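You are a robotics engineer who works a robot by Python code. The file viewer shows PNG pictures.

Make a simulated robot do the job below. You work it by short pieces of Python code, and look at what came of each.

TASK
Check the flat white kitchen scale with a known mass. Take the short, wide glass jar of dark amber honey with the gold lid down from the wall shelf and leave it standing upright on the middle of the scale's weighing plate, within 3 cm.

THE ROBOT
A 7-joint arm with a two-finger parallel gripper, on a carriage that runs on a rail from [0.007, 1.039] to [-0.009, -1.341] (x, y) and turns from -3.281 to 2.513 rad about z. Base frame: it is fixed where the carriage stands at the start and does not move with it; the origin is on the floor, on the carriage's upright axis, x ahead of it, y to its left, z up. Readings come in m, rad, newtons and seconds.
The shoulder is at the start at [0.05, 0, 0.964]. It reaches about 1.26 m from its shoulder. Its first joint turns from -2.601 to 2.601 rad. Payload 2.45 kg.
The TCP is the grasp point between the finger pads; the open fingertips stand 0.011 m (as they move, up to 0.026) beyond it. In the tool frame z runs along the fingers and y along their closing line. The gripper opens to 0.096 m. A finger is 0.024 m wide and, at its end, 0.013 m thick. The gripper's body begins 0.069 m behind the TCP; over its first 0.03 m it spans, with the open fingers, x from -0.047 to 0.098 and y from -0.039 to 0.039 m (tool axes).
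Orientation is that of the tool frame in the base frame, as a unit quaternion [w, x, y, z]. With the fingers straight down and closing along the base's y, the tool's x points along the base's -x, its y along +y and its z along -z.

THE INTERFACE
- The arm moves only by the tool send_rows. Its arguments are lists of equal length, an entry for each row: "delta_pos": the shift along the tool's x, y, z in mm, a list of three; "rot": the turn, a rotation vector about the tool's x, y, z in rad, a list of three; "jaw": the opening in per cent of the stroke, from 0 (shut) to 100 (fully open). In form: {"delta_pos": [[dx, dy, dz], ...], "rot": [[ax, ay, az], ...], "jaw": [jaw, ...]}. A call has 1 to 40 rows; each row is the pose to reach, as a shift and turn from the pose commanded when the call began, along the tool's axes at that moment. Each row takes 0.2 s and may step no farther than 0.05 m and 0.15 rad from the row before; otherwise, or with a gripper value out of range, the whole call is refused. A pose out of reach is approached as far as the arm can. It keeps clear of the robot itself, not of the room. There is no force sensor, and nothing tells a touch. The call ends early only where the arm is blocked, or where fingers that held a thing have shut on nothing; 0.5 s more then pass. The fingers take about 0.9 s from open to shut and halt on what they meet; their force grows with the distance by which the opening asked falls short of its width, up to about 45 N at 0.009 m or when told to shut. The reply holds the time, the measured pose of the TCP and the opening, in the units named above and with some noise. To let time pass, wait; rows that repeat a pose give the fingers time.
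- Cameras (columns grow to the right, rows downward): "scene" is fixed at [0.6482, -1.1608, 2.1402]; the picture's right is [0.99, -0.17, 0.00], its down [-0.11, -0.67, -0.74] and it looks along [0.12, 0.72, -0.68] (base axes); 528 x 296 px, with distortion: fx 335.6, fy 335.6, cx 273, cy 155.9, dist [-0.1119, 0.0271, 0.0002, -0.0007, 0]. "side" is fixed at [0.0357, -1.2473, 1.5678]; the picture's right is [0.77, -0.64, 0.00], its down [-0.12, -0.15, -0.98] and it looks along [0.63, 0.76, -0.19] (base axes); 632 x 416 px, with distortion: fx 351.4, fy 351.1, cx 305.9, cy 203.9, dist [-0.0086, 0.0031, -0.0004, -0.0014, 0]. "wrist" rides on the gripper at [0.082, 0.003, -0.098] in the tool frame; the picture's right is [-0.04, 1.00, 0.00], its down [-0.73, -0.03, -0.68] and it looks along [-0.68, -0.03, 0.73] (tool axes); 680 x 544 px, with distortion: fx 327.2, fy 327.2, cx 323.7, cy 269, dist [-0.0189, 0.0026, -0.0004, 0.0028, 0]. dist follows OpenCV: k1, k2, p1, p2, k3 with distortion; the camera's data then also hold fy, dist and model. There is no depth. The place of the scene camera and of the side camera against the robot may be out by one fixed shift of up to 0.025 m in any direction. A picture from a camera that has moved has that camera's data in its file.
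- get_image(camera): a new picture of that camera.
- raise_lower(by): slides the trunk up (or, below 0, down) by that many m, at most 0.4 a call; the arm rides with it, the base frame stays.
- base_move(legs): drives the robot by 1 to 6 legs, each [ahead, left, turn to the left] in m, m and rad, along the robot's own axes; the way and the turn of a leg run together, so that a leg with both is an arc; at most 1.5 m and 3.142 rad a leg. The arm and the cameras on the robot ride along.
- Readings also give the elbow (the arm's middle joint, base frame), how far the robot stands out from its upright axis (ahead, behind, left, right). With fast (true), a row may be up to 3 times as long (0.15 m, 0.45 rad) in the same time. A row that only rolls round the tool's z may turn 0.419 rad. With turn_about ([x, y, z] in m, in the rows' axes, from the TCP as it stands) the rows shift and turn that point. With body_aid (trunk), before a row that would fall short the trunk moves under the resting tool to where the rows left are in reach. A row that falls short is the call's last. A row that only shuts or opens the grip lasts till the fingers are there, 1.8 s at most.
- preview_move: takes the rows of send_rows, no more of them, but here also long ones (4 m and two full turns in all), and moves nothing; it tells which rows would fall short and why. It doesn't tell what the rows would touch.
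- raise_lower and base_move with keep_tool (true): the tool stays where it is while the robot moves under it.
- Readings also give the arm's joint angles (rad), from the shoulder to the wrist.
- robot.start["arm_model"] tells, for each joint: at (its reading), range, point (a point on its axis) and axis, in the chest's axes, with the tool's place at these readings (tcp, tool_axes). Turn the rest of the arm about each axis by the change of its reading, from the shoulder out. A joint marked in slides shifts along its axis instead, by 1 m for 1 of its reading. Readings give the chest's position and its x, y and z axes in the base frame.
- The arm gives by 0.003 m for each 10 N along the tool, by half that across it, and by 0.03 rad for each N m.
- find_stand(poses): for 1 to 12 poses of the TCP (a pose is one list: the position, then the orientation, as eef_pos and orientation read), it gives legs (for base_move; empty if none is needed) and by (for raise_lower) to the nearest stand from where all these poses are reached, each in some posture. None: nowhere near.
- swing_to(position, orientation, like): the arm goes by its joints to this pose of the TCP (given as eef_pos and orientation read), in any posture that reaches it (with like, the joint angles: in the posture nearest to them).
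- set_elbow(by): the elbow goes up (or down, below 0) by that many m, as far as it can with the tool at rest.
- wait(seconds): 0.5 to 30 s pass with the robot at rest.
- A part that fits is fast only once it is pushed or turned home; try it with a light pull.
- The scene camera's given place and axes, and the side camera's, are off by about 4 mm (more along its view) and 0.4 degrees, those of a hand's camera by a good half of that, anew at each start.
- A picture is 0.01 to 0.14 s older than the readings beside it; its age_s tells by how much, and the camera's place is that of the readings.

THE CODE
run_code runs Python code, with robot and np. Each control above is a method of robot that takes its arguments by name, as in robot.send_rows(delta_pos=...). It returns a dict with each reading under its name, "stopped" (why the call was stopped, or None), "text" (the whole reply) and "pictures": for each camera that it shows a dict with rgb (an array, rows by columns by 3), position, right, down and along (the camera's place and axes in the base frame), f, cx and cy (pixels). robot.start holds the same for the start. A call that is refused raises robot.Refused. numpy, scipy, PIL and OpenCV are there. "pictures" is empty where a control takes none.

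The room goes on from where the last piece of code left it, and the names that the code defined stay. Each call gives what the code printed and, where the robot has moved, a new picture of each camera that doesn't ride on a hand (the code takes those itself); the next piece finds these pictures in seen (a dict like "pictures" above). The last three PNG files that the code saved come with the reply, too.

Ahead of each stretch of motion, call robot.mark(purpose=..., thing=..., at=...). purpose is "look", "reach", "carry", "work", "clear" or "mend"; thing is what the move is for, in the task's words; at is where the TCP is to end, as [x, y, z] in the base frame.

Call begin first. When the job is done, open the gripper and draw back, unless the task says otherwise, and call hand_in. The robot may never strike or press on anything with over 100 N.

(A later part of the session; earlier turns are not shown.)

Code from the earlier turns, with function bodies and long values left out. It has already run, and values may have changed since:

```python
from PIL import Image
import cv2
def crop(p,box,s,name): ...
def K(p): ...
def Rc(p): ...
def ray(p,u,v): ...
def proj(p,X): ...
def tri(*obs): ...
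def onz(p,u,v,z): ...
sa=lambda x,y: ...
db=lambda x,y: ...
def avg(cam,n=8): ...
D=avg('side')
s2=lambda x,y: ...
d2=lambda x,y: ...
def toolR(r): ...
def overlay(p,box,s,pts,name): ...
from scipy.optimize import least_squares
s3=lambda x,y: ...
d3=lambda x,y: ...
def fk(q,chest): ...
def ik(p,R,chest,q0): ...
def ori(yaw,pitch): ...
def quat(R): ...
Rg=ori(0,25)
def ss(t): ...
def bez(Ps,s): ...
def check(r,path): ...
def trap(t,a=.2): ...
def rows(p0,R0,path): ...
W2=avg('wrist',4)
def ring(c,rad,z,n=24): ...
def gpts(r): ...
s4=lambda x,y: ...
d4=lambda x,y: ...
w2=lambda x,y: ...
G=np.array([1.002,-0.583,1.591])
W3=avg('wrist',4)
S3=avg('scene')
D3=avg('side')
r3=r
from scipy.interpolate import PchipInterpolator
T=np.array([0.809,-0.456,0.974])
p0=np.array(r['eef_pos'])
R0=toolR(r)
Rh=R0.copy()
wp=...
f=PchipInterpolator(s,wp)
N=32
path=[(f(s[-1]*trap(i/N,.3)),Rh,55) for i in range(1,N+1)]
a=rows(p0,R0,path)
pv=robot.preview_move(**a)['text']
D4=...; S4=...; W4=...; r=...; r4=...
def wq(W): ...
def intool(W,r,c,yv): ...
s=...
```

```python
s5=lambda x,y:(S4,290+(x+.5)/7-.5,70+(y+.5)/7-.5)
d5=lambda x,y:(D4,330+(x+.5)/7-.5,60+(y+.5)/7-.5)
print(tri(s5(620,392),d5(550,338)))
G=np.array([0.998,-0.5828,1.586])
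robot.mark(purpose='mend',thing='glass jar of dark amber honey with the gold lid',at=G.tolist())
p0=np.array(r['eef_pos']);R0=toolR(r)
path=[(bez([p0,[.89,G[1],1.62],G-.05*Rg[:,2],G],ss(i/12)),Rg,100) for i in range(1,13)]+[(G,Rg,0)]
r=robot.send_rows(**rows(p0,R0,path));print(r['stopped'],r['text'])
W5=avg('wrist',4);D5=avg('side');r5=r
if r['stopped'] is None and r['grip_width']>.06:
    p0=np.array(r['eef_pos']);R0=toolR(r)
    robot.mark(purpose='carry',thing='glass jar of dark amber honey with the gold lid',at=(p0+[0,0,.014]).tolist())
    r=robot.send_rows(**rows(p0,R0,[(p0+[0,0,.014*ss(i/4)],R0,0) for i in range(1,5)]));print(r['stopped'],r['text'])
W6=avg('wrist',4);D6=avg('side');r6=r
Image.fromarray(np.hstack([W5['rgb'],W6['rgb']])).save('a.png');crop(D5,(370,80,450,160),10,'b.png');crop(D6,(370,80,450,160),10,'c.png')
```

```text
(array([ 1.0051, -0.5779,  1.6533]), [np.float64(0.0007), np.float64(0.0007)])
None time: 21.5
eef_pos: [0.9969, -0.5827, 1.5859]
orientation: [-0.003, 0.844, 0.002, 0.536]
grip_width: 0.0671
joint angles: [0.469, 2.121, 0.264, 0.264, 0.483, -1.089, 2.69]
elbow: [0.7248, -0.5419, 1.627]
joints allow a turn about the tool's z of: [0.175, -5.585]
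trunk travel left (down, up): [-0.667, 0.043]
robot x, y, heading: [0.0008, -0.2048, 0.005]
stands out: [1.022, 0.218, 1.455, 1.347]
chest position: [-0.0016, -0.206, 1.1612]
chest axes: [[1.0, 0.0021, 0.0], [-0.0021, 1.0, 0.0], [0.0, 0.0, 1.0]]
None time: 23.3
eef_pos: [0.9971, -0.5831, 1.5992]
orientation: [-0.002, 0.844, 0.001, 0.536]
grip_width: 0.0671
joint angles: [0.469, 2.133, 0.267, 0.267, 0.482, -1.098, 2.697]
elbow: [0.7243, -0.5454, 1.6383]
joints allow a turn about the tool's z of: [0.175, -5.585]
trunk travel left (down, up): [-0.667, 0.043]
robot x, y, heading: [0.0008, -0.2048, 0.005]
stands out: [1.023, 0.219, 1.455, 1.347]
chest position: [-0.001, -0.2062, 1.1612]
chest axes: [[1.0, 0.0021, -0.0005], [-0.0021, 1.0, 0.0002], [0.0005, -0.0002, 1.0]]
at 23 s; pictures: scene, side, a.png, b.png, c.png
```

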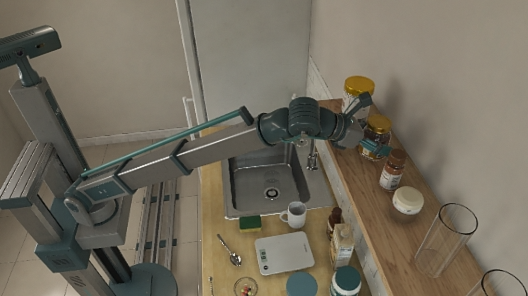

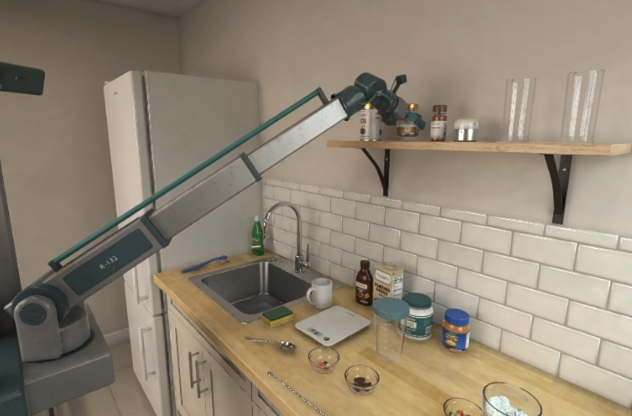

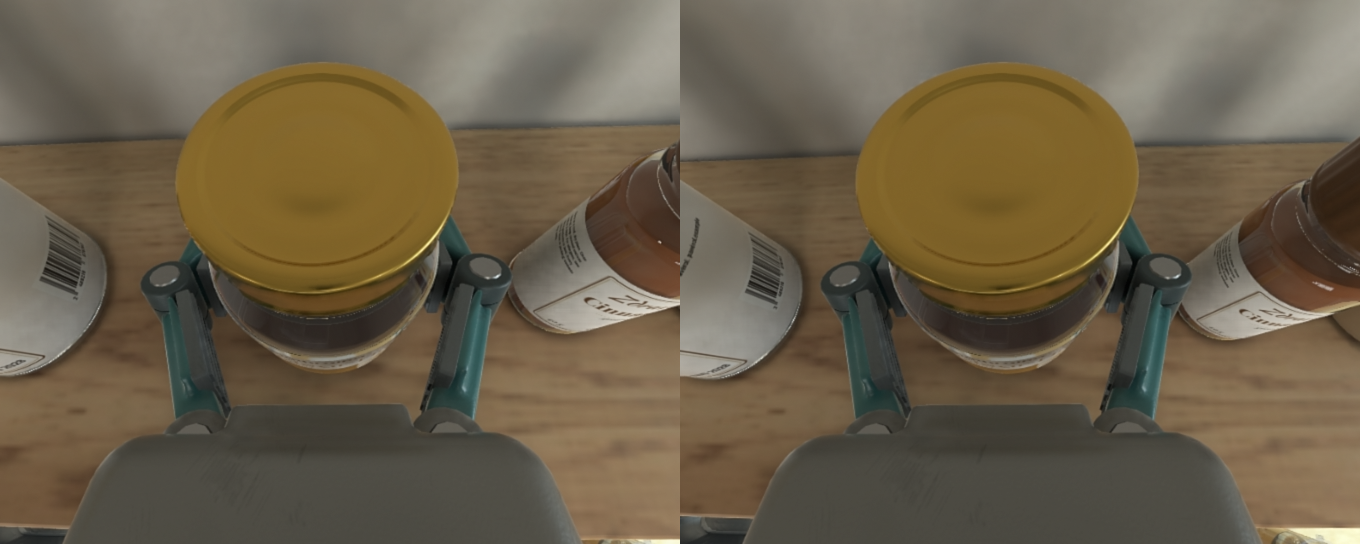

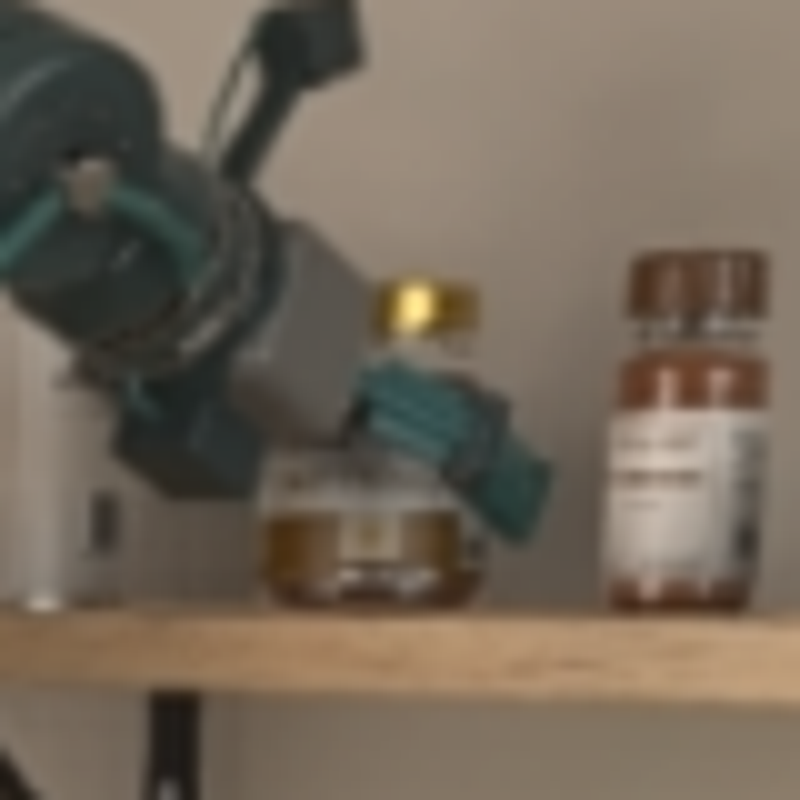

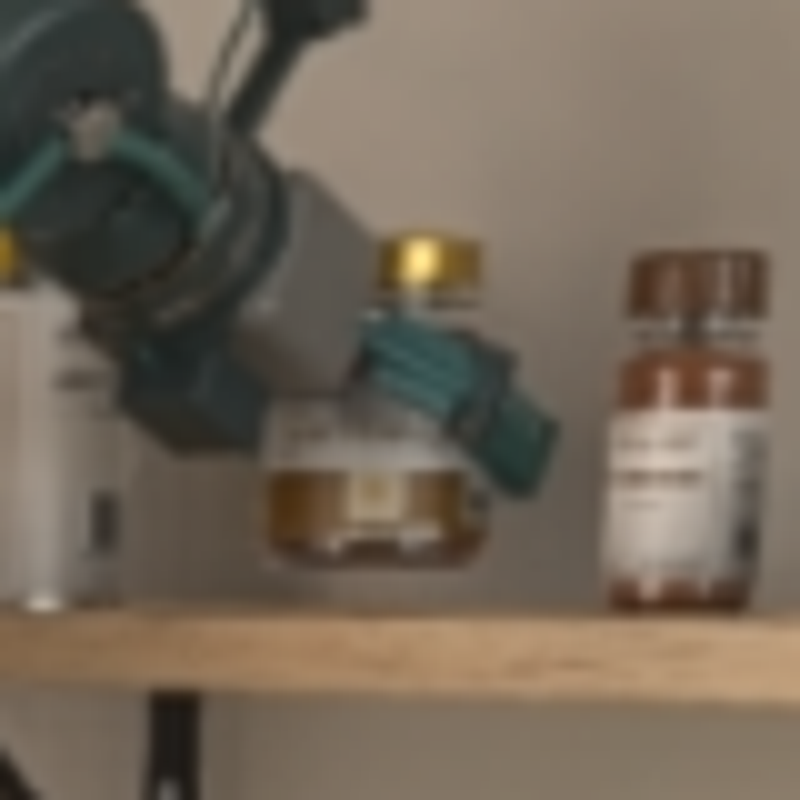

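```python
def lid(W):
    h=cv2.cvtColor(W['rgb'],cv2.COLOR_RGB2HSV);m=((h[...,1]>150)&(h[...,0]>17)&(h[...,0]<28));m[285:]=0;m[:,:165]=0;m[:,470:]=0
    v,u=np.nonzero(m);return np.array([u.mean(),v.mean(),np.sqrt(len(u))]).round(2)
print(lid(W5),lid(W6),lid(avg('wrist',4)))
T=np.array([0.814,-0.456,0.968])
p0=np.array(r['eef_pos']);R0=toolR(r);Rh=R0.copy()
wp=np.array([p0,[.96,-.582,1.615],[.90,-.577,1.621],[.83,-.56,1.607],[.792,-.53,1.52],[.795,-.48,1.3],[T[0],T[1],1.1],[T[0],T[1],0.992]])
s=np.r_[0,np.cumsum(np.linalg.norm(np.diff(wp,axis=0),axis=1))];f=PchipInterpolator(s,wp)
N=38;path=[(f(s[-1]*trap(i/N,.3)),Rh,0) for i in range(1,N+1)]
a=rows(p0,R0,path);pv=robot.preview_move(**a)['text'];print(pv)
if 'every row' in pv and np.abs(lid(W5)-lid(W6)).max()<2:
    robot.mark(purpose='carry',thing='glass jar of dark amber honey with the gold lid',at=T.tolist())
    r=robot.send_rows(**a);print(r['stopped'],r['text'])
    W7=avg('wrist',4);S7=avg('scene');D7=avg('side');r7=r;print(lid(W7))
    crop(W7,(0,0,680,544),2,'a.png');crop(S7,(240,190,370,296),8,'b.png');crop(D7,(280,260,390,360),10,'c.png')
```

```text
[316.41 177.85 223.41] [316.42 177.85 223.4 ] [316.43 177.84 223.43]
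every row is in reach
None time: 31.3
eef_pos: [0.8161, -0.4559, 0.9922]
orientation: [-0.003, 0.844, 0.002, 0.536]
grip_width: 0.0671
joint angles: [0.419, 1.447, 0.086, 0.086, 0.86, -0.513, 2.162]
elbow: [0.5272, -0.4184, 1.0982]
joints allow a turn about the tool's z of: [0.873, -5.061]
trunk travel left (down, up): [-0.667, 0.043]
robot x, y, heading: [0.0008, -0.2048, 0.005]
stands out: [0.841, 0.219, 1.455, 1.347]
chest position: [-0.0012, -0.2061, 1.1612]
chest axes: [[1.0, 0.0021, -0.0004], [-0.0021, 1.0, 0.0001], [0.0004, -0.0001, 1.0]]
[315.75 176.15 223.25]
at 31 s; pictures: scene, side, a.png, b.png, c.png
```

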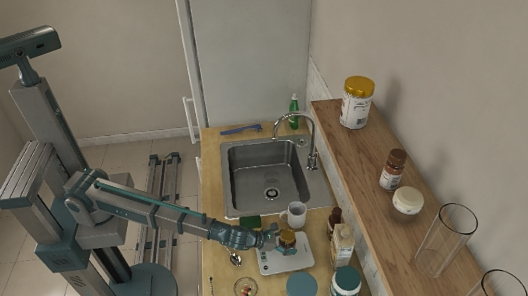

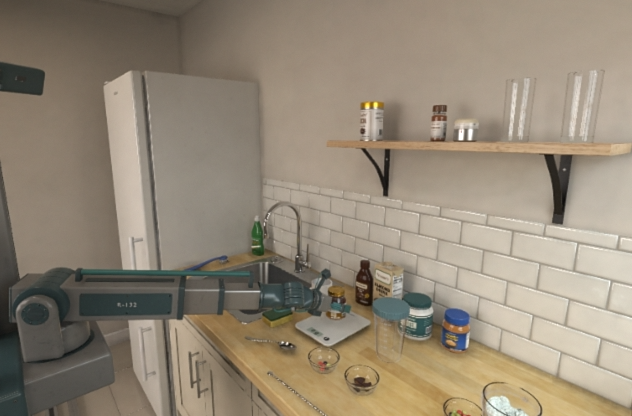

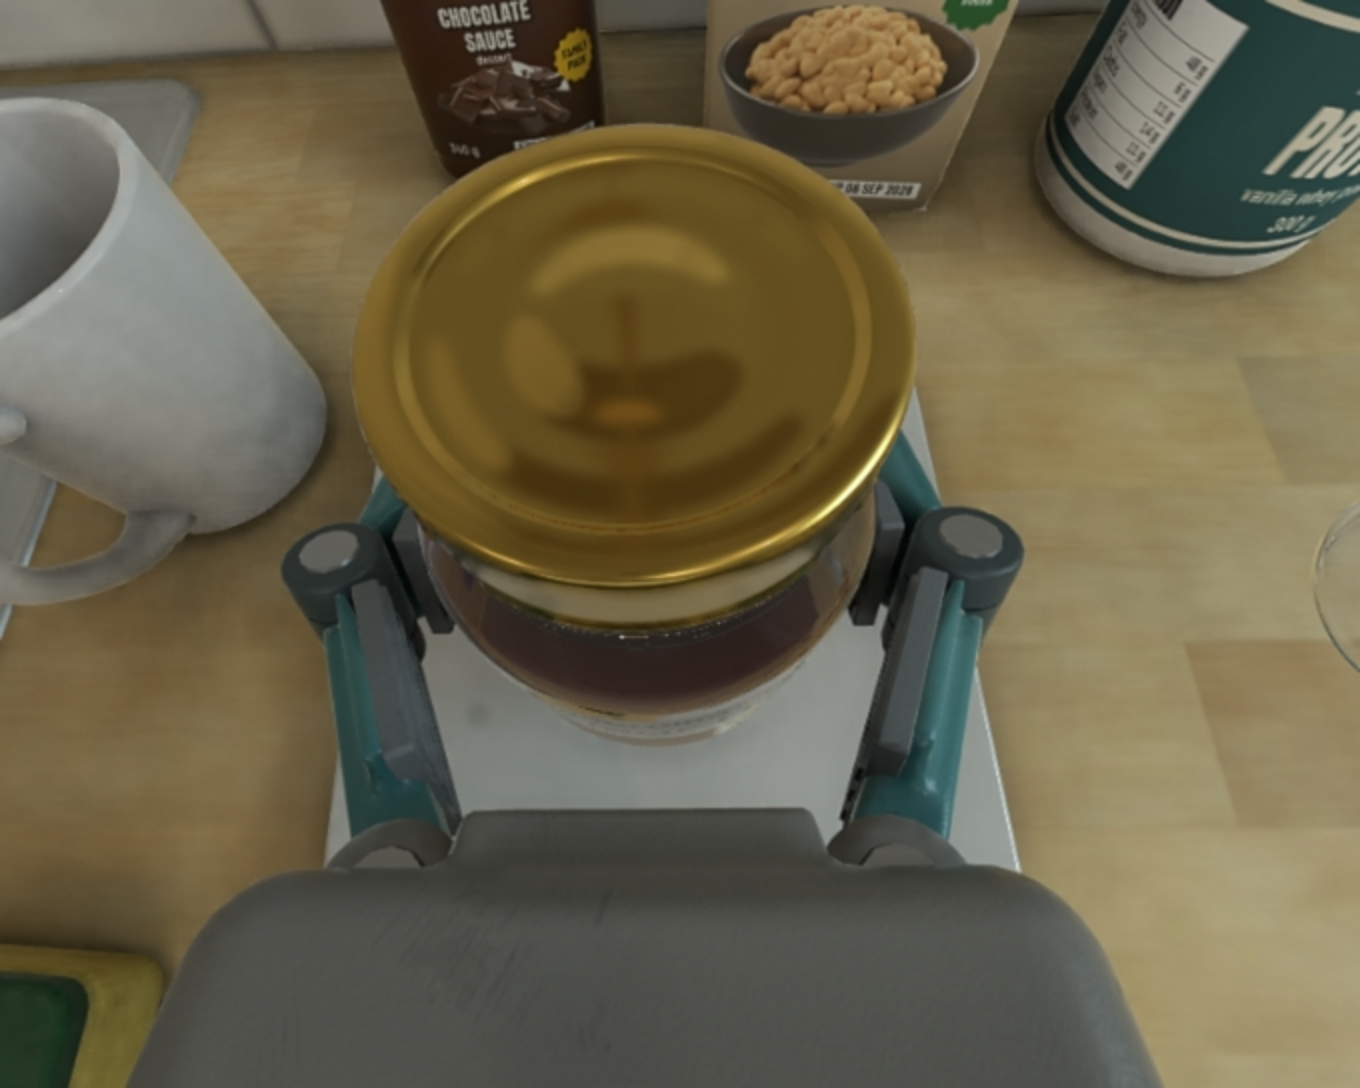

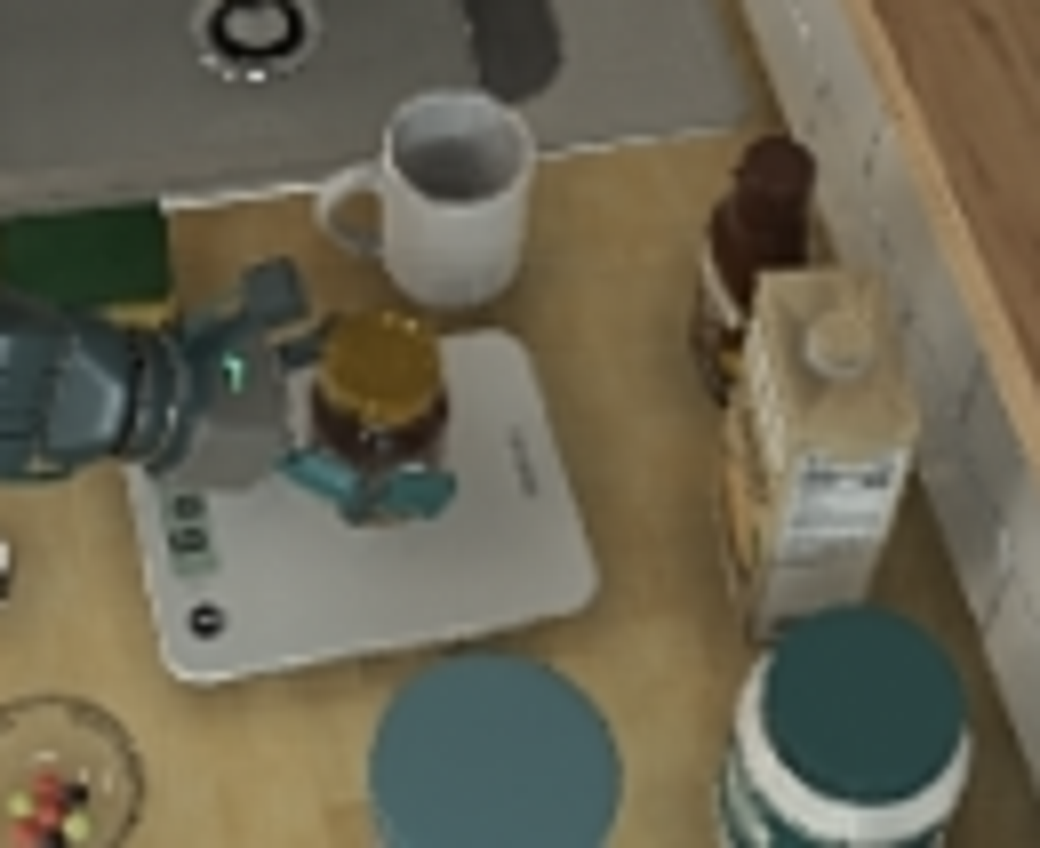

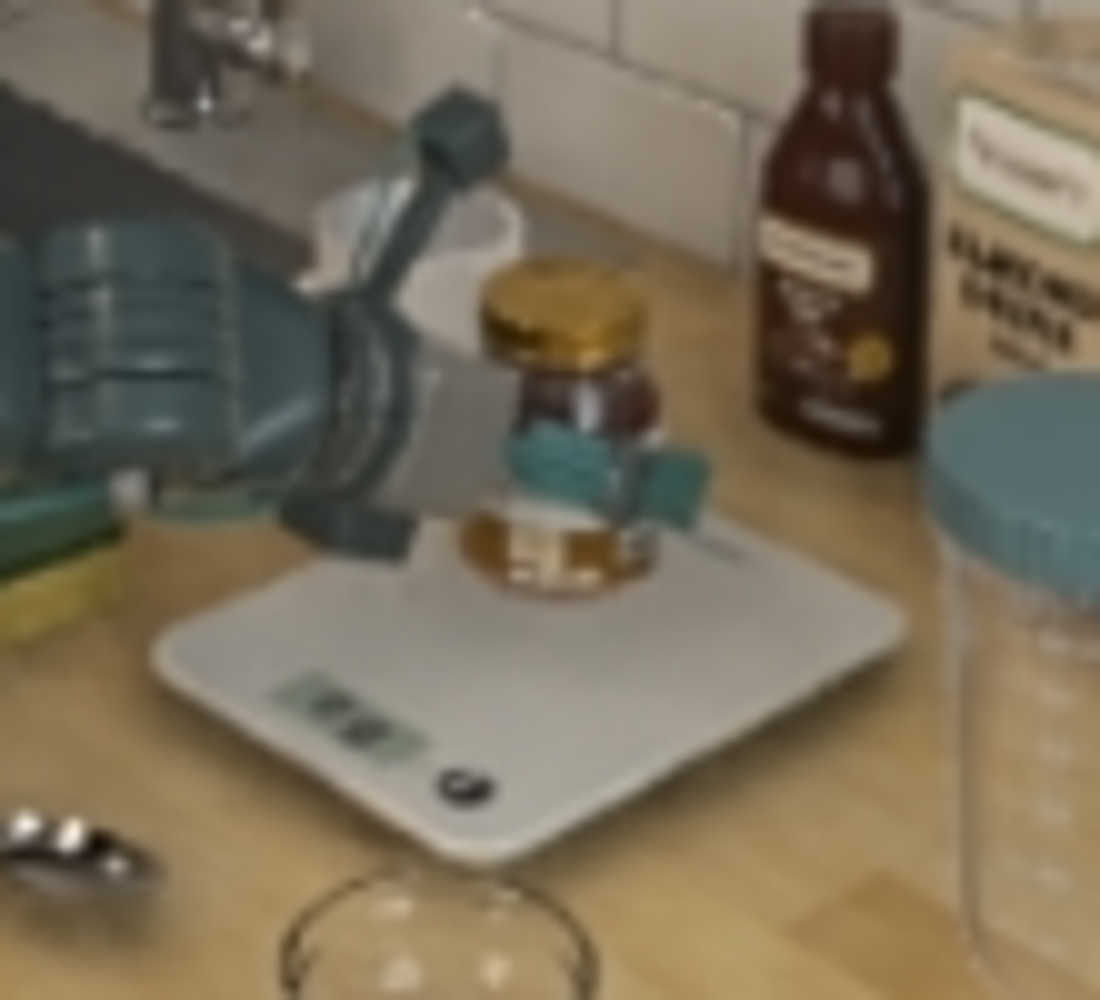

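```python
d7=lambda x,y:(D7,280+(x+.5)/10-.5,260+(y+.5)/10-.5)
print('lid',tri(s2(382,360),d7(565,295)))
print('button',tri(s2(206,620),d7(465,786)),'logo',tri(s2(522,462),d7(704,539)))
for z in(.92,.925,.93): print(z,[onz(*wq(W7)(*c),z) for c in[(325,860),(1020,868),(376,470),(916,392)]])
print(tri(wq(W7)(479,713),s2(308,421)))
```

```text
lid (array([ 0.8271, -0.45  ,  1.0551]), [np.float64(0.0025), np.float64(0.0025)])
button (array([ 0.7314, -0.5056,  0.9352]), [np.float64(0.0023), np.float64(0.0023)]) logo (array([ 0.9052, -0.4452,  0.9356]), [np.float64(0.0024), np.float64(0.0024)])
0.92 [array([ 0.7481, -0.3678,  0.92  ]), array([ 0.7451, -0.5475,  0.92  ]), array([ 0.8644, -0.365 ,  0.92  ]), array([ 0.888 , -0.5446,  0.92  ])]
0.925 [array([ 0.7485, -0.3703,  0.925 ]), array([ 0.7455, -0.5452,  0.925 ]), array([ 0.8616, -0.3675,  0.925 ]), array([ 0.8846, -0.5424,  0.925 ])]
0.93 [array([ 0.7488, -0.3728,  0.93  ]), array([ 0.746 , -0.5429,  0.93  ]), array([ 0.8589, -0.3701,  0.93  ]), array([ 0.8812, -0.5401,  0.93  ])]
(array([ 0.7881, -0.4192,  0.9658]), [np.float64(0.0082), np.float64(0.0082)])
at 31 s; pictures: none, as the robot has not moved
```

```python
T=np.array([0.811,-0.4565,0.970])
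robot.mark(purpose='carry',thing='glass jar of dark amber honey with the gold lid',at=T.tolist())
p0=np.array(r['eef_pos']);R0=toolR(r)
r=robot.send_rows(**rows(p0,R0,[(bez([p0,[T[0],T[1],.981],T],ss(i/6)),R0,0) for i in range(1,7)]));print(r['stopped'],r['text'])
W8=avg('wrist',4);S8=avg('scene');D8=avg('side');r8=r;print(lid(W8))
crop(W8,(0,0,680,544),1,'a.png');crop(S8,(240,190,370,296),8,'b.png');crop(D8,(280,260,390,360),10,'c.png')
```

```text
None time: 33.0
eef_pos: [0.8115, -0.4572, 0.9703]
orientation: [-0.002, 0.844, 0.002, 0.536]
grip_width: 0.0671
joint angles: [0.424, 1.412, 0.084, 0.084, 0.913, -0.494, 2.101]
elbow: [0.5215, -0.4193, 1.0791]
joints allow a turn about the tool's z of: [0.873, -5.061]
trunk travel left (down, up): [-0.667, 0.043]
robot x, y, heading: [0.0008, -0.2048, 0.005]
stands out: [0.836, 0.218, 1.455, 1.347]
chest position: [-0.0012, -0.2061, 1.1612]
chest axes: [[1.0, 0.0021, -0.0004], [-0.0021, 1.0, 0.0001], [0.0004, -0.0001, 1.0]]
[315.99 177.18 222.42]
at 33 s; pictures: scene, side, a.png, b.png, c.png
```

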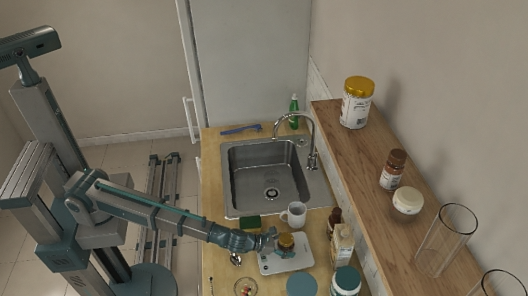

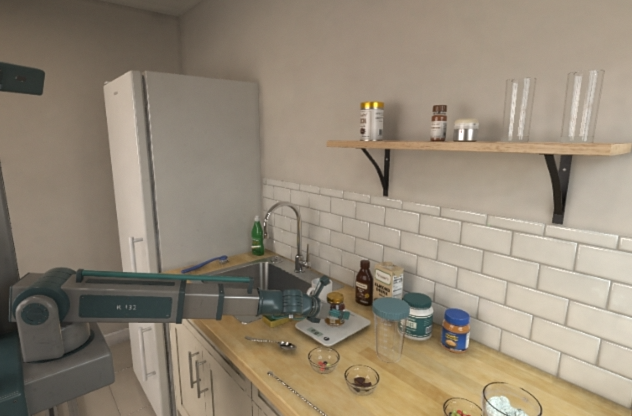

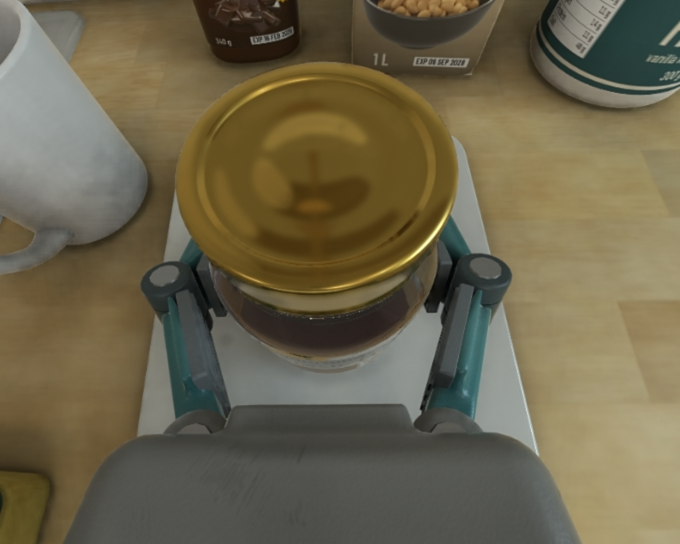

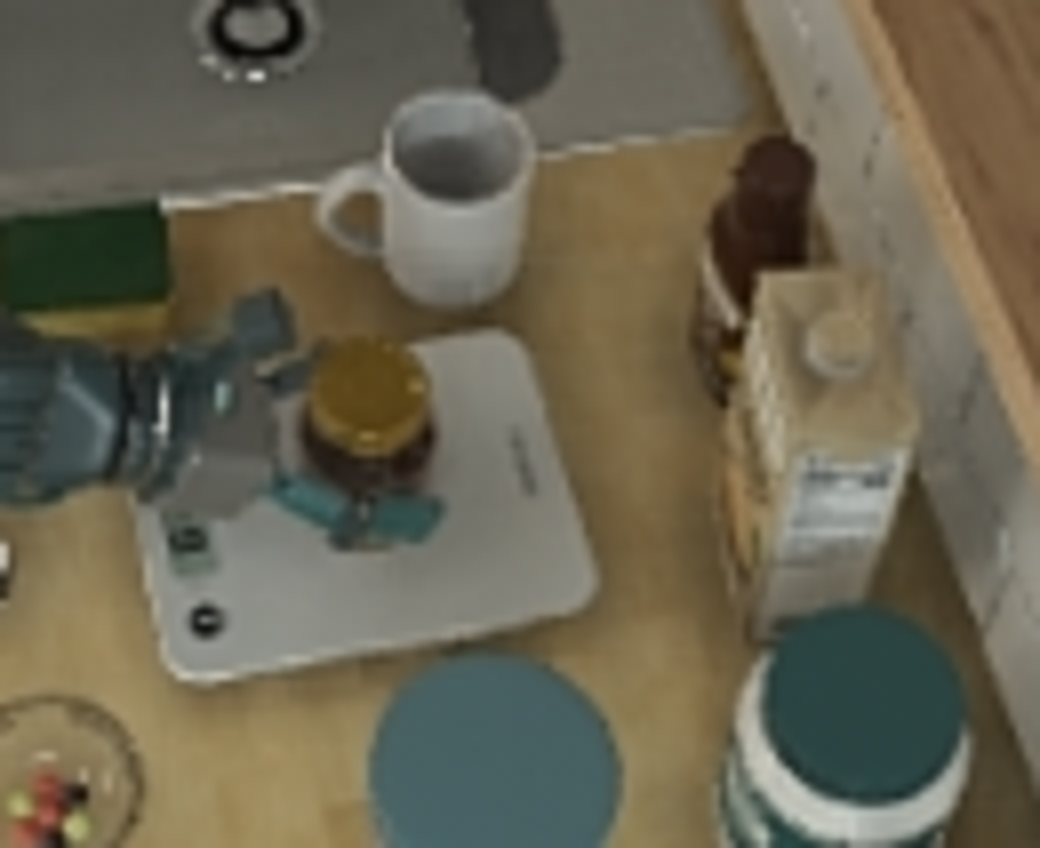

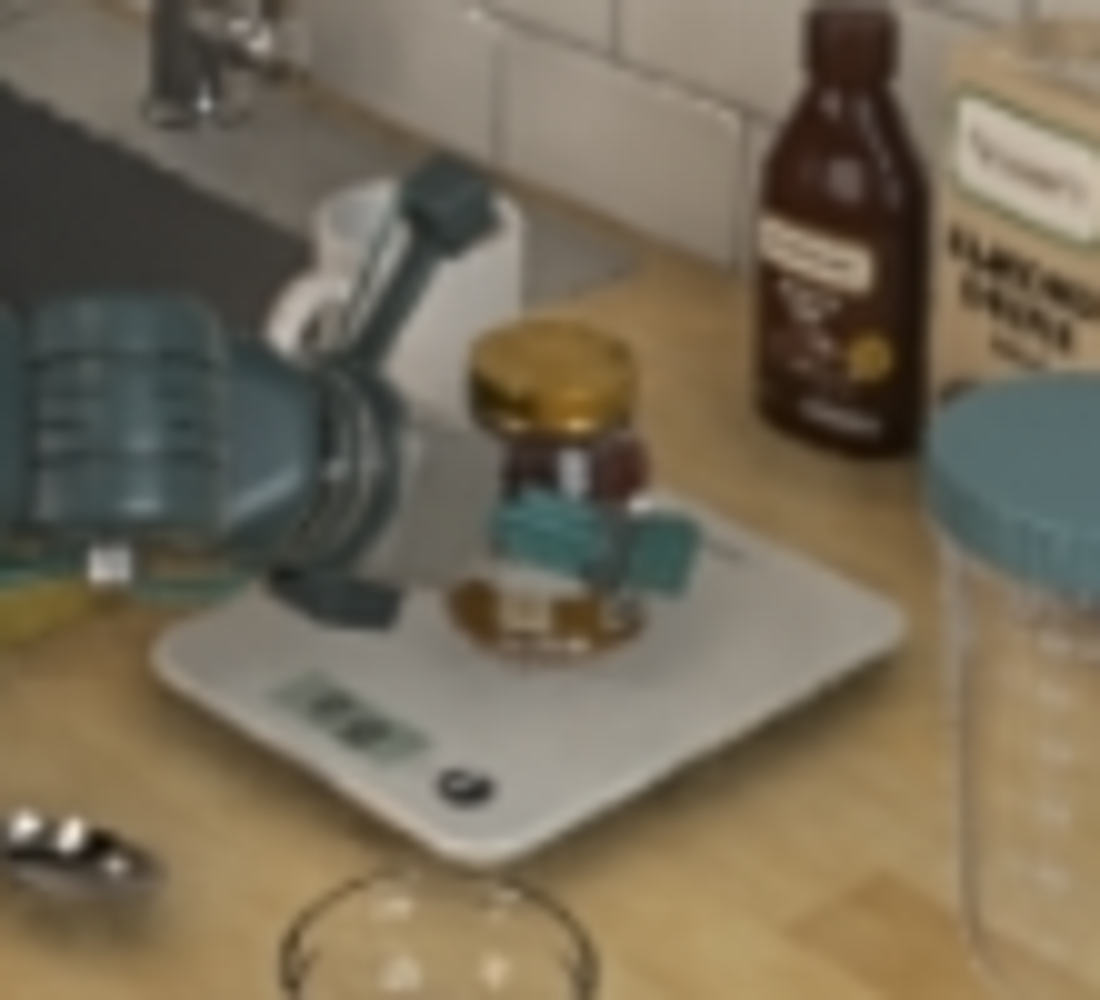

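```python
from scipy.ndimage import map_coordinates,gaussian_filter
def ortho(W,xs,ys,z):
    X,Y=np.meshgrid(xs,ys,indexing='ij');uv=proj(W,np.c_[X.ravel(),Y.ravel(),np.full(X.size,z)])
    return np.stack([map_coordinates(W['rgb'][...,c].astype(float),[uv[:,1],uv[:,0]],order=1).reshape(X.shape) for c in range(3)],-1)
def hp(a): a=a.mean(-1);a=gaussian_filter(a,1)-gaussian_filter(a,6);return (a-a.mean())/a.std()
xs=np.arange(1.05,1.09,.0007);ys=np.arange(-.53,-.48,.0007)
for A,B,n,xs,ys in[(W2,W4,'2-4',np.arange(.905,.95,.0007),np.arange(-.60,-.55,.0007)),(W4,W5,'4-5',np.arange(.94,.952,.0005),np.arange(-.61,-.55,.0005)),(W2,W3,'2-3',np.arange(.945,.96,.0005),np.arange(-.61,-.55,.0005)),(W4,W3,'4-3',np.arange(1.03,1.09,.0007),np.arange(-.505,-.49,.0007))]:
    zs=np.arange(1.53,1.56,.0005);c=[(hp(ortho(A,xs,ys,z))*hp(ortho(B,xs,ys,z))).mean() for z in zs];print(n,zs[np.argmax(c)].round(4),round(max(c),2))
def edges(W,xs,z):
    out=[]
    for y0 in(-.369,-.543):
        ys=np.arange(y0-.012,y0+.012,.0002);o=ortho(W,xs,ys,z).mean(0);g=np.abs(np.gradient(gaussian_filter(o[:,0]-o[:,2],4)));out.append(ys[np.argmax(g)])
    return np.round(out+[out[0]-out[1]],4)
for z in(.922,.926,.93):
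    print(z,edges(W2,np.arange(.84,.88,.002),z),edges(W4,np.arange(.82,.85,.002),z),edges(W7,np.arange(.752,.762,.001),z),edges(W8,np.arange(.752,.762,.001),z))
```

```text
2-4 1.546 0.97
4-5 1.5345 0.25
2-3 1.5495 0.55
4-3 1.5495 0.41
0.922 [-0.3668 -0.5404  0.1736] [-0.3678 -0.542   0.1742] [-0.3682 -0.5466  0.1784] [-0.3666 -0.5474  0.1808]
0.926 [-0.3678 -0.5406  0.1728] [-0.3688 -0.542   0.1732] [-0.3702 -0.5448  0.1746] [-0.3688 -0.5452  0.1764]
0.93 [-0.3688 -0.5408  0.172 ] [-0.3698 -0.5422  0.1724] [-0.3722 -0.5428  0.1706] [-0.371  -0.5432  0.1722]
at 33 s; pictures: none, as the robot has not moved
```

```python
p0=np.array(r['eef_pos']);R0=toolR(r);T=p0+[0,0,-.0032]
robot.mark(purpose='carry',thing='glass jar of dark amber honey with the gold lid',at=T.tolist())
r=robot.send_rows(**rows(p0,R0,[(p0+[0,0,-.0018],R0,0),(T,R0,0)]));print(r['stopped'],r['eef_pos'],r['orientation'])
D9=avg('side');crop(D9,(280,260,390,360),10,'a.png')
p0=np.array(r['eef_pos']);R0=toolR(r)
E=p0+[-.15,0,.12]
robot.mark(purpose='clear',thing='glass jar of dark amber honey with the gold lid',at=E.tolist())
r=robot.send_rows(delta_pos=[[0,0,0]],rot=[[0,0,0]],jaw=[100]);print(r['stopped'],r['text'])
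W10=avg('wrist',4);D10=avg('side');print(lid(W10))
crop(W10,(0,0,680,544),1,'b.png');crop(D10,(280,260,390,360),10,'c.png')
```

```text
None [0.8114, -0.4571, 0.969] [-0.001, 0.844, 0.001, 0.536]
None time: 34.6
eef_pos: [0.8117, -0.4575, 0.9666]
orientation: [-0.002, 0.844, 0.001, 0.536]
grip_width: 0.0955
joint angles: [0.422, 1.407, 0.084, 0.084, 0.92, -0.489, 2.094]
elbow: [0.5222, -0.4176, 1.072]
joints allow a turn about the tool's z of: [0.873, -5.061]
trunk travel left (down, up): [-0.667, 0.043]
robot x, y, heading: [0.0008, -0.2048, 0.005]
stands out: [0.827, 0.219, 1.455, 1.347]
chest position: [-0.0015, -0.206, 1.1612]
chest axes: [[1.0, 0.0021, 0.0], [-0.0021, 1.0, 0.0], [0.0, 0.0, 1.0]]
[315.24 171.68 229.02]
at 35 s; pictures: scene, side, a.png, b.png, c.png
```

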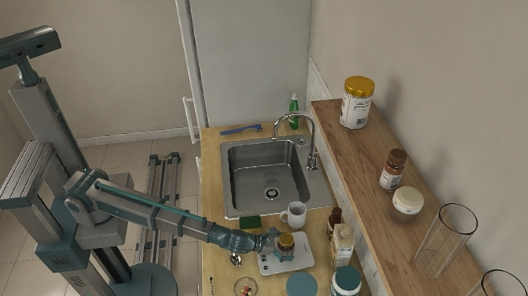

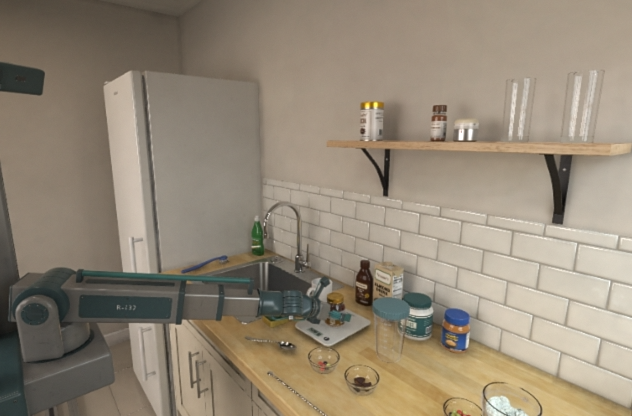

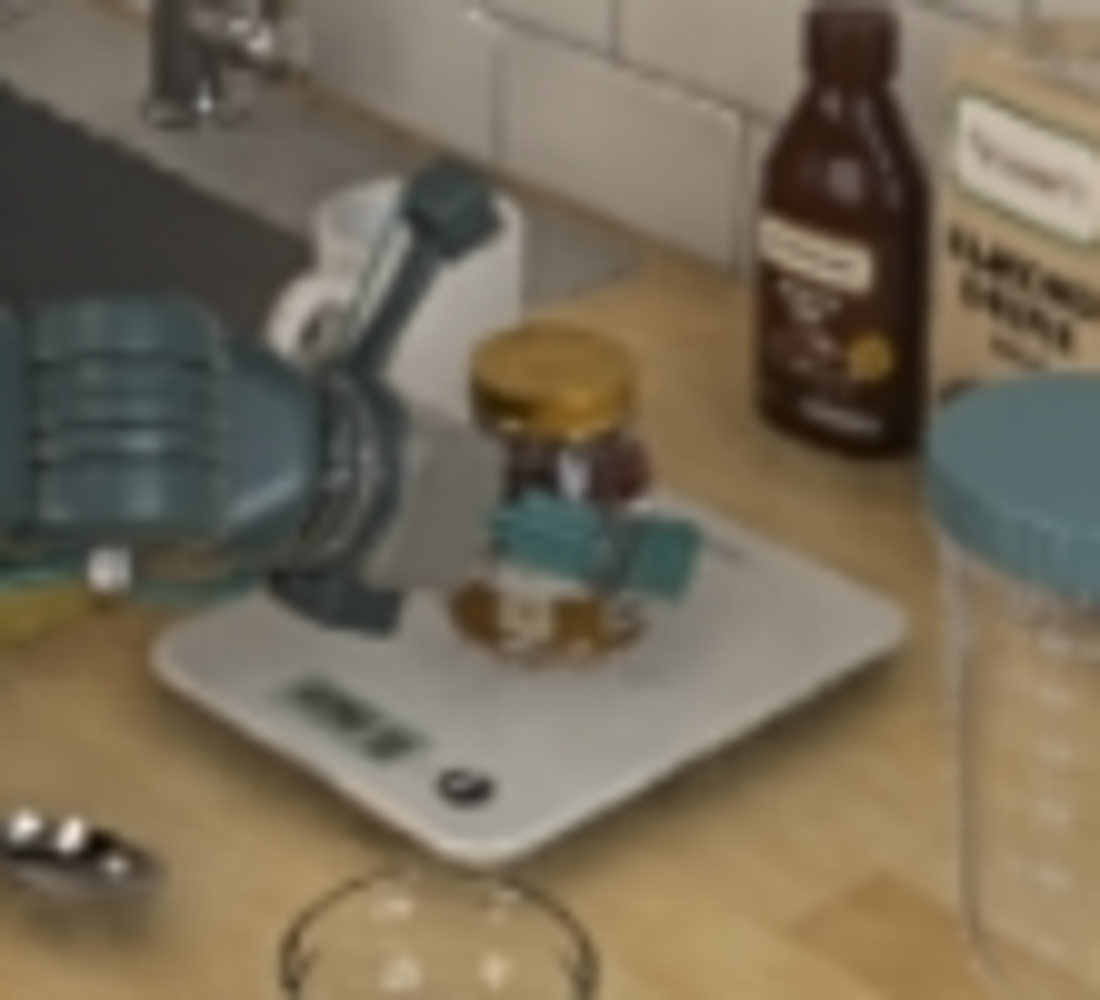

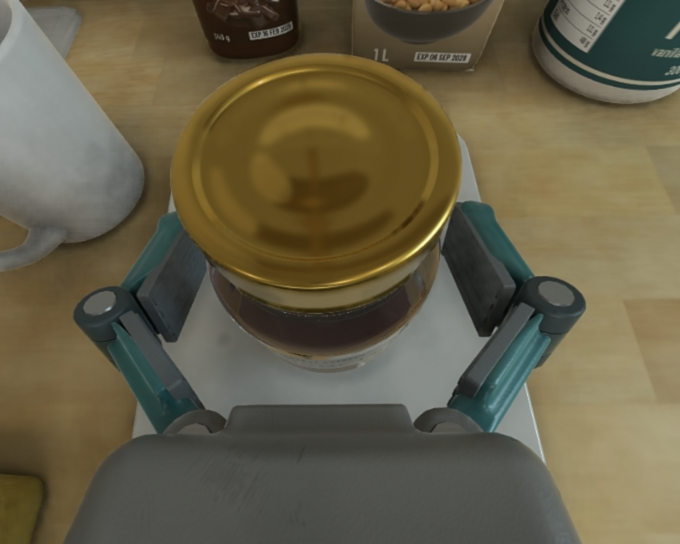

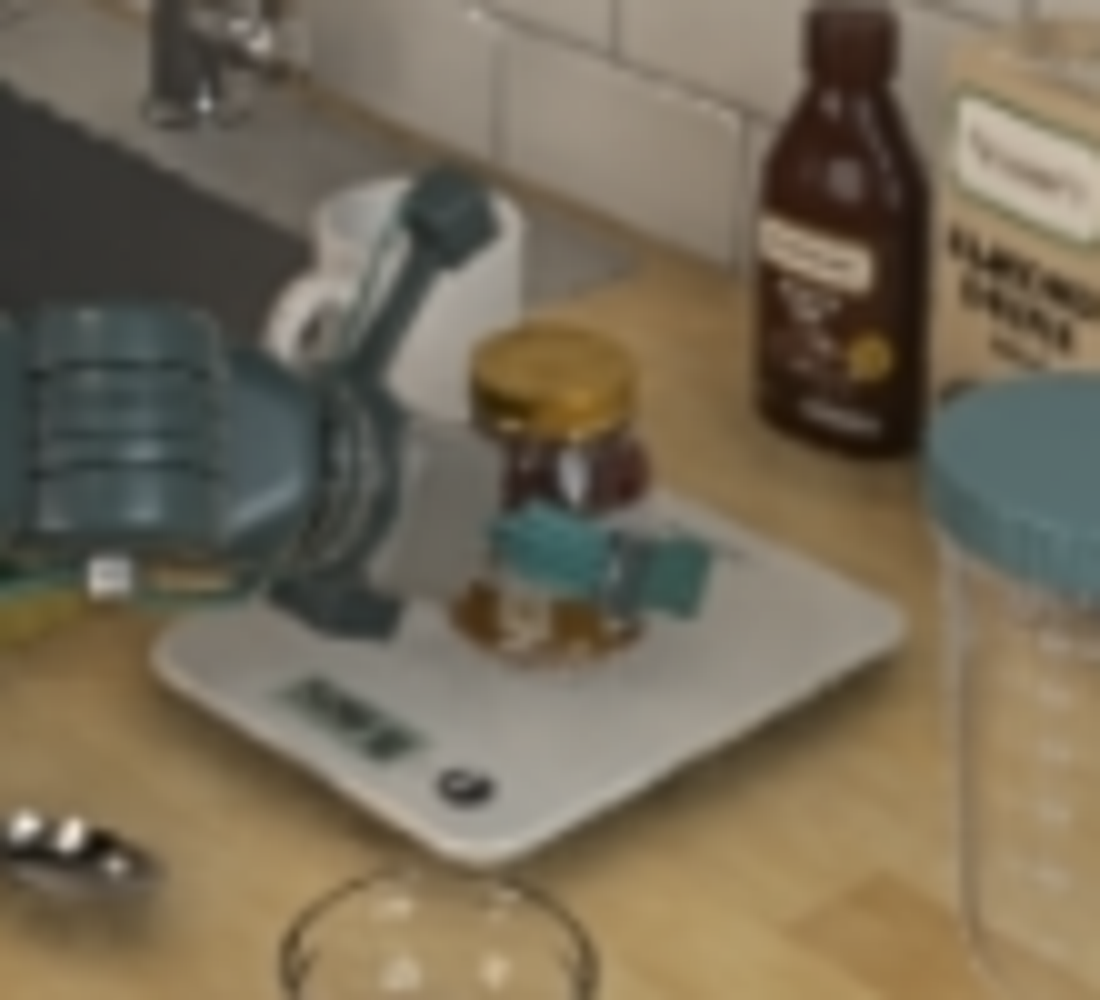

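```python
p0=np.array(r['eef_pos']);R0=toolR(r);E=p0+[-.14,0,.10]
a=rows(p0,R0,[(bez([p0,p0-.08*R0[:,2],E],ss(i/9)),R0,100) for i in range(1,10)])
pv=robot.preview_move(**a)['text'];print(pv)
if 'every row' in pv:
    robot.mark(purpose='clear',thing='glass jar of dark amber honey with the gold lid',at=E.tolist())
    r=robot.send_rows(**a);print(r['stopped'],r['eef_pos'])
W11=avg('wrist',4);S11=avg('scene');D11=avg('side')
crop(W11,(0,0,680,544),2,'a.png');crop(S11,(240,190,370,296),8,'b.png')
Image.fromarray(np.clip(np.abs(D11['rgb'].astype(int)-D['rgb'])*3,0,255).astype(np.uint8)).resize((1264,832)).save('c.png')
```

```text
every row is in reach
None [0.6727, -0.4579, 1.0657]
at 37 s; pictures: scene, side, a.png, b.png, c.png
```

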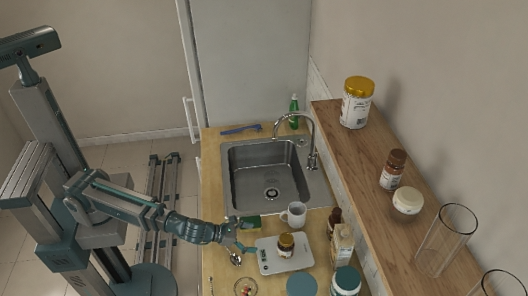

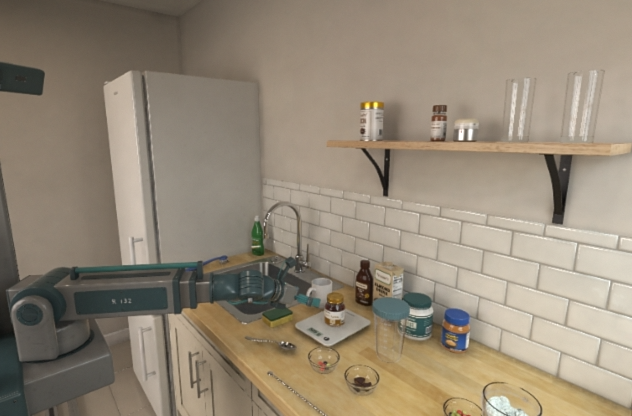

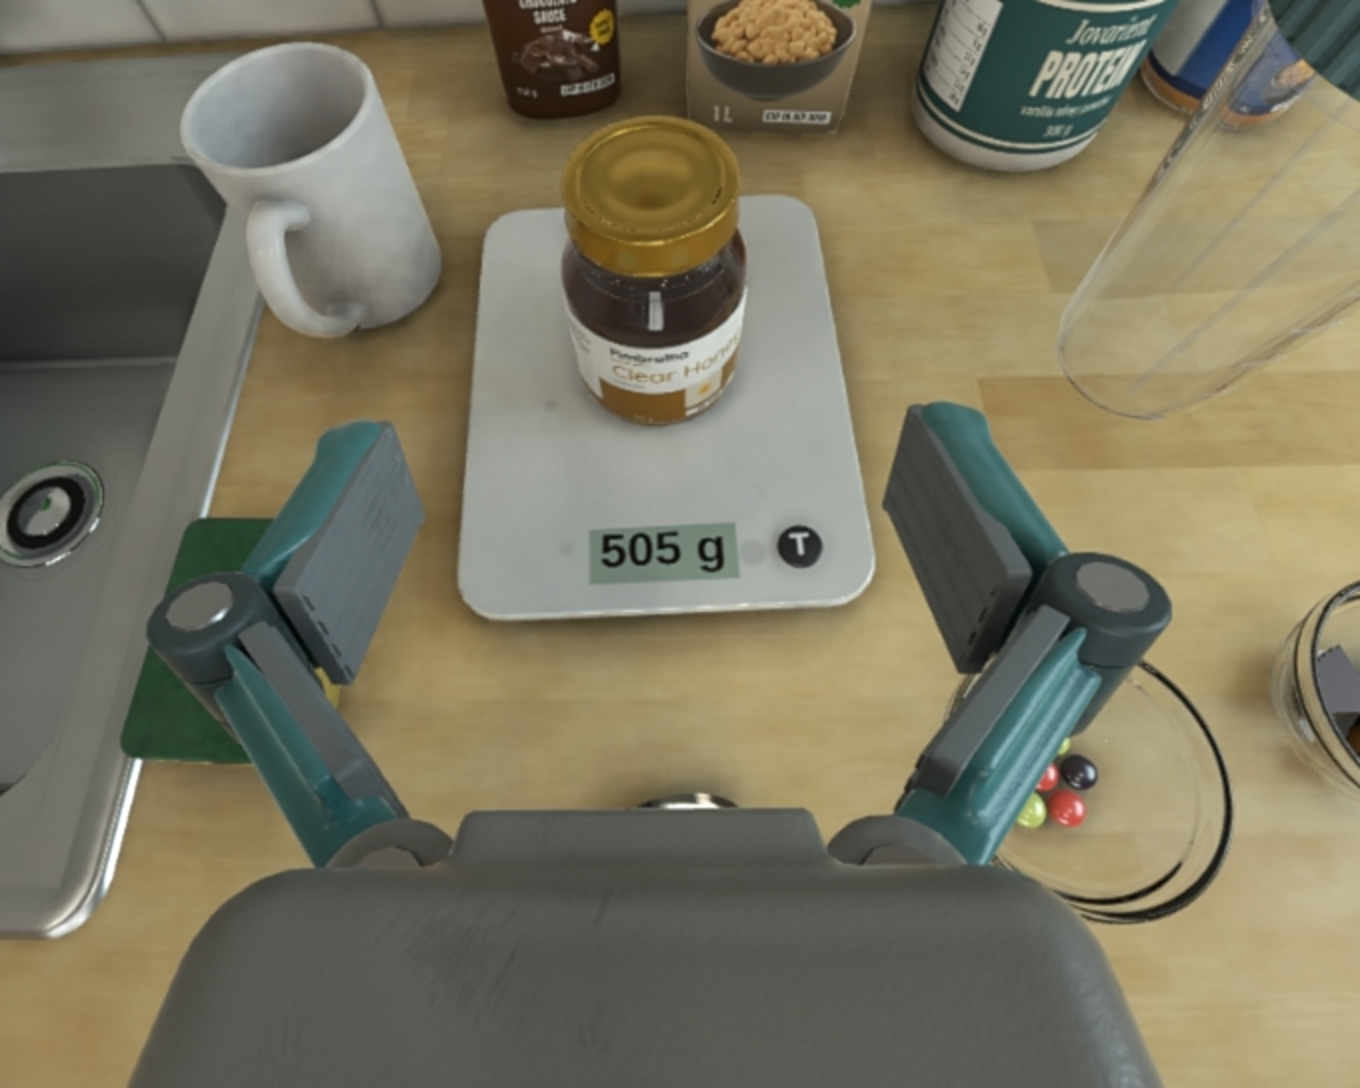

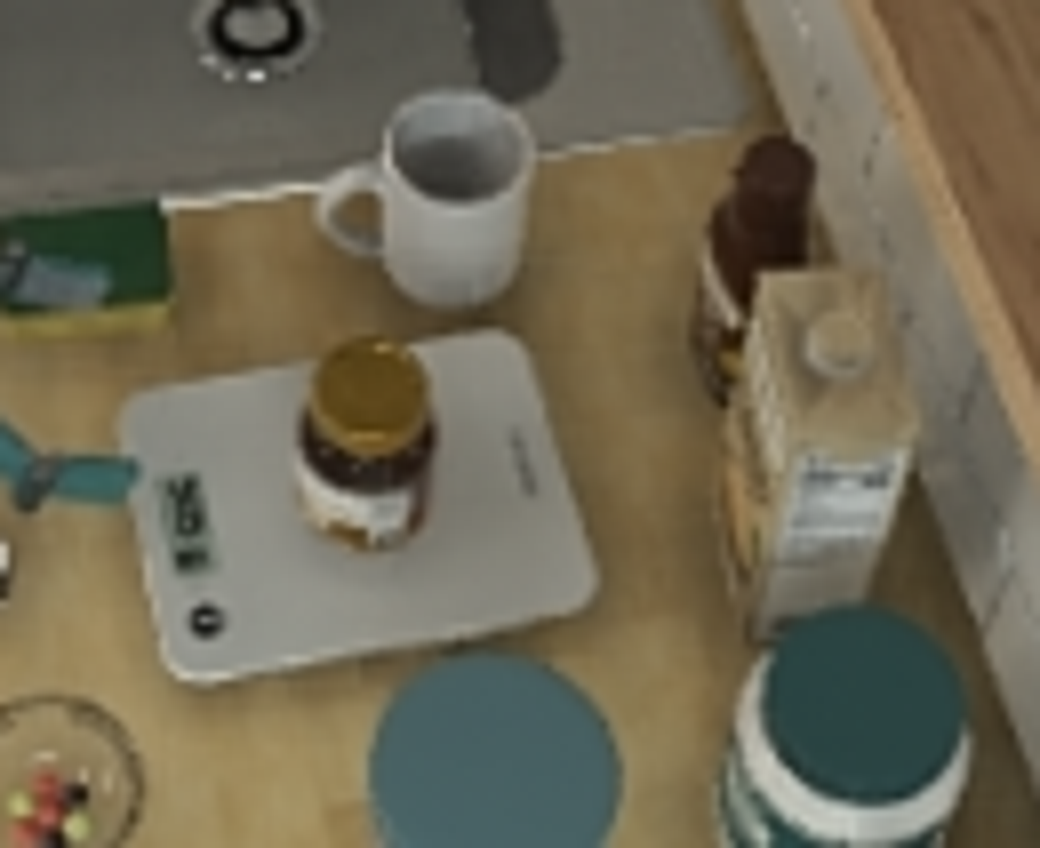

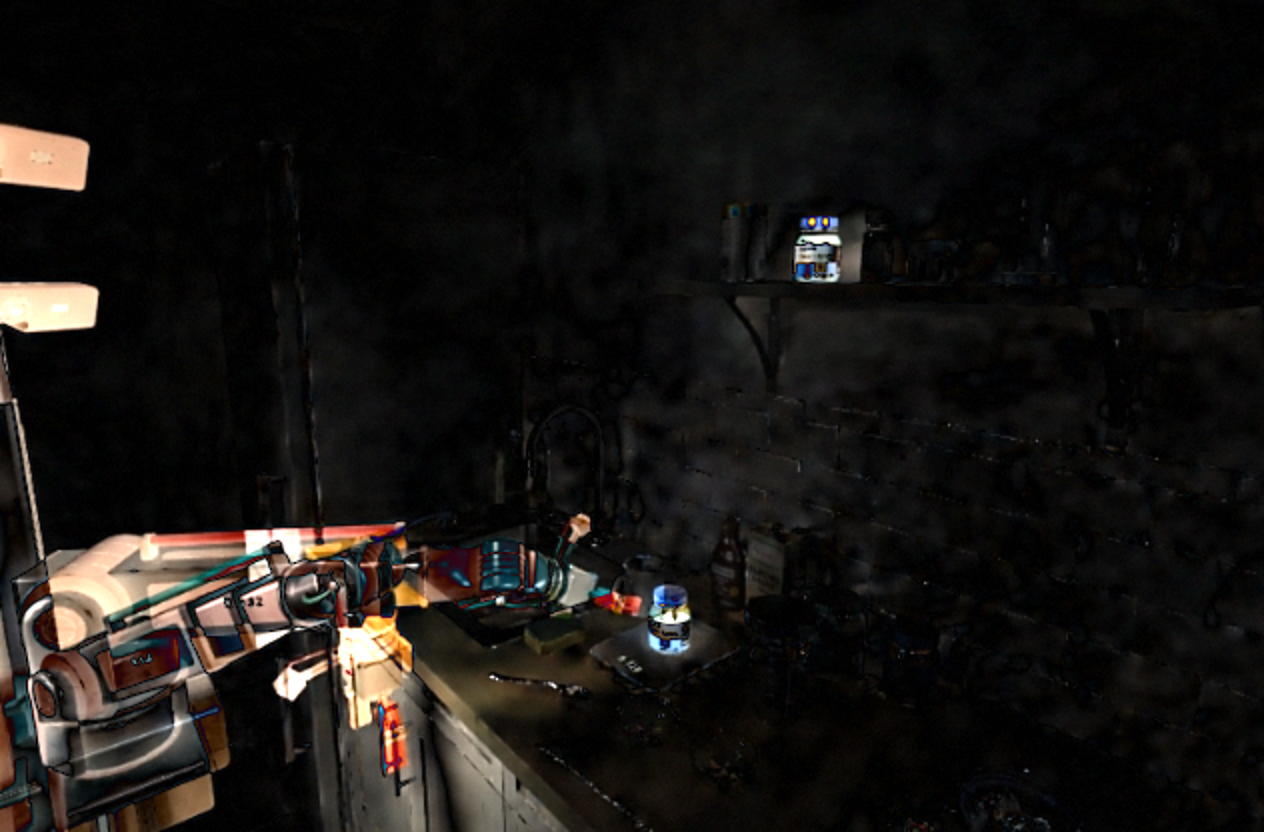

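```python
w=wq(W11);f_,b_,l_,r_=[onz(*w(*c),.929) for c in[(667,611),(650,201),(471,375),(840,362)]]
c=np.array([(f_[0]+b_[0])/2,(l_[1]+r_[1])/2]);j=(onz(*w(651,116),1.029)+onz(*w(651,241),1.029))/2
print(c,j,np.linalg.norm(c-j[:2]))
```

```text
[ 0.8016  -0.45635] [ 0.80895 -0.45835  1.029  ] 0.007617250159998762
at 37 s; pictures: none, as the robot has not moved
```

Request:
hand_in()

```text
Handed in.
```

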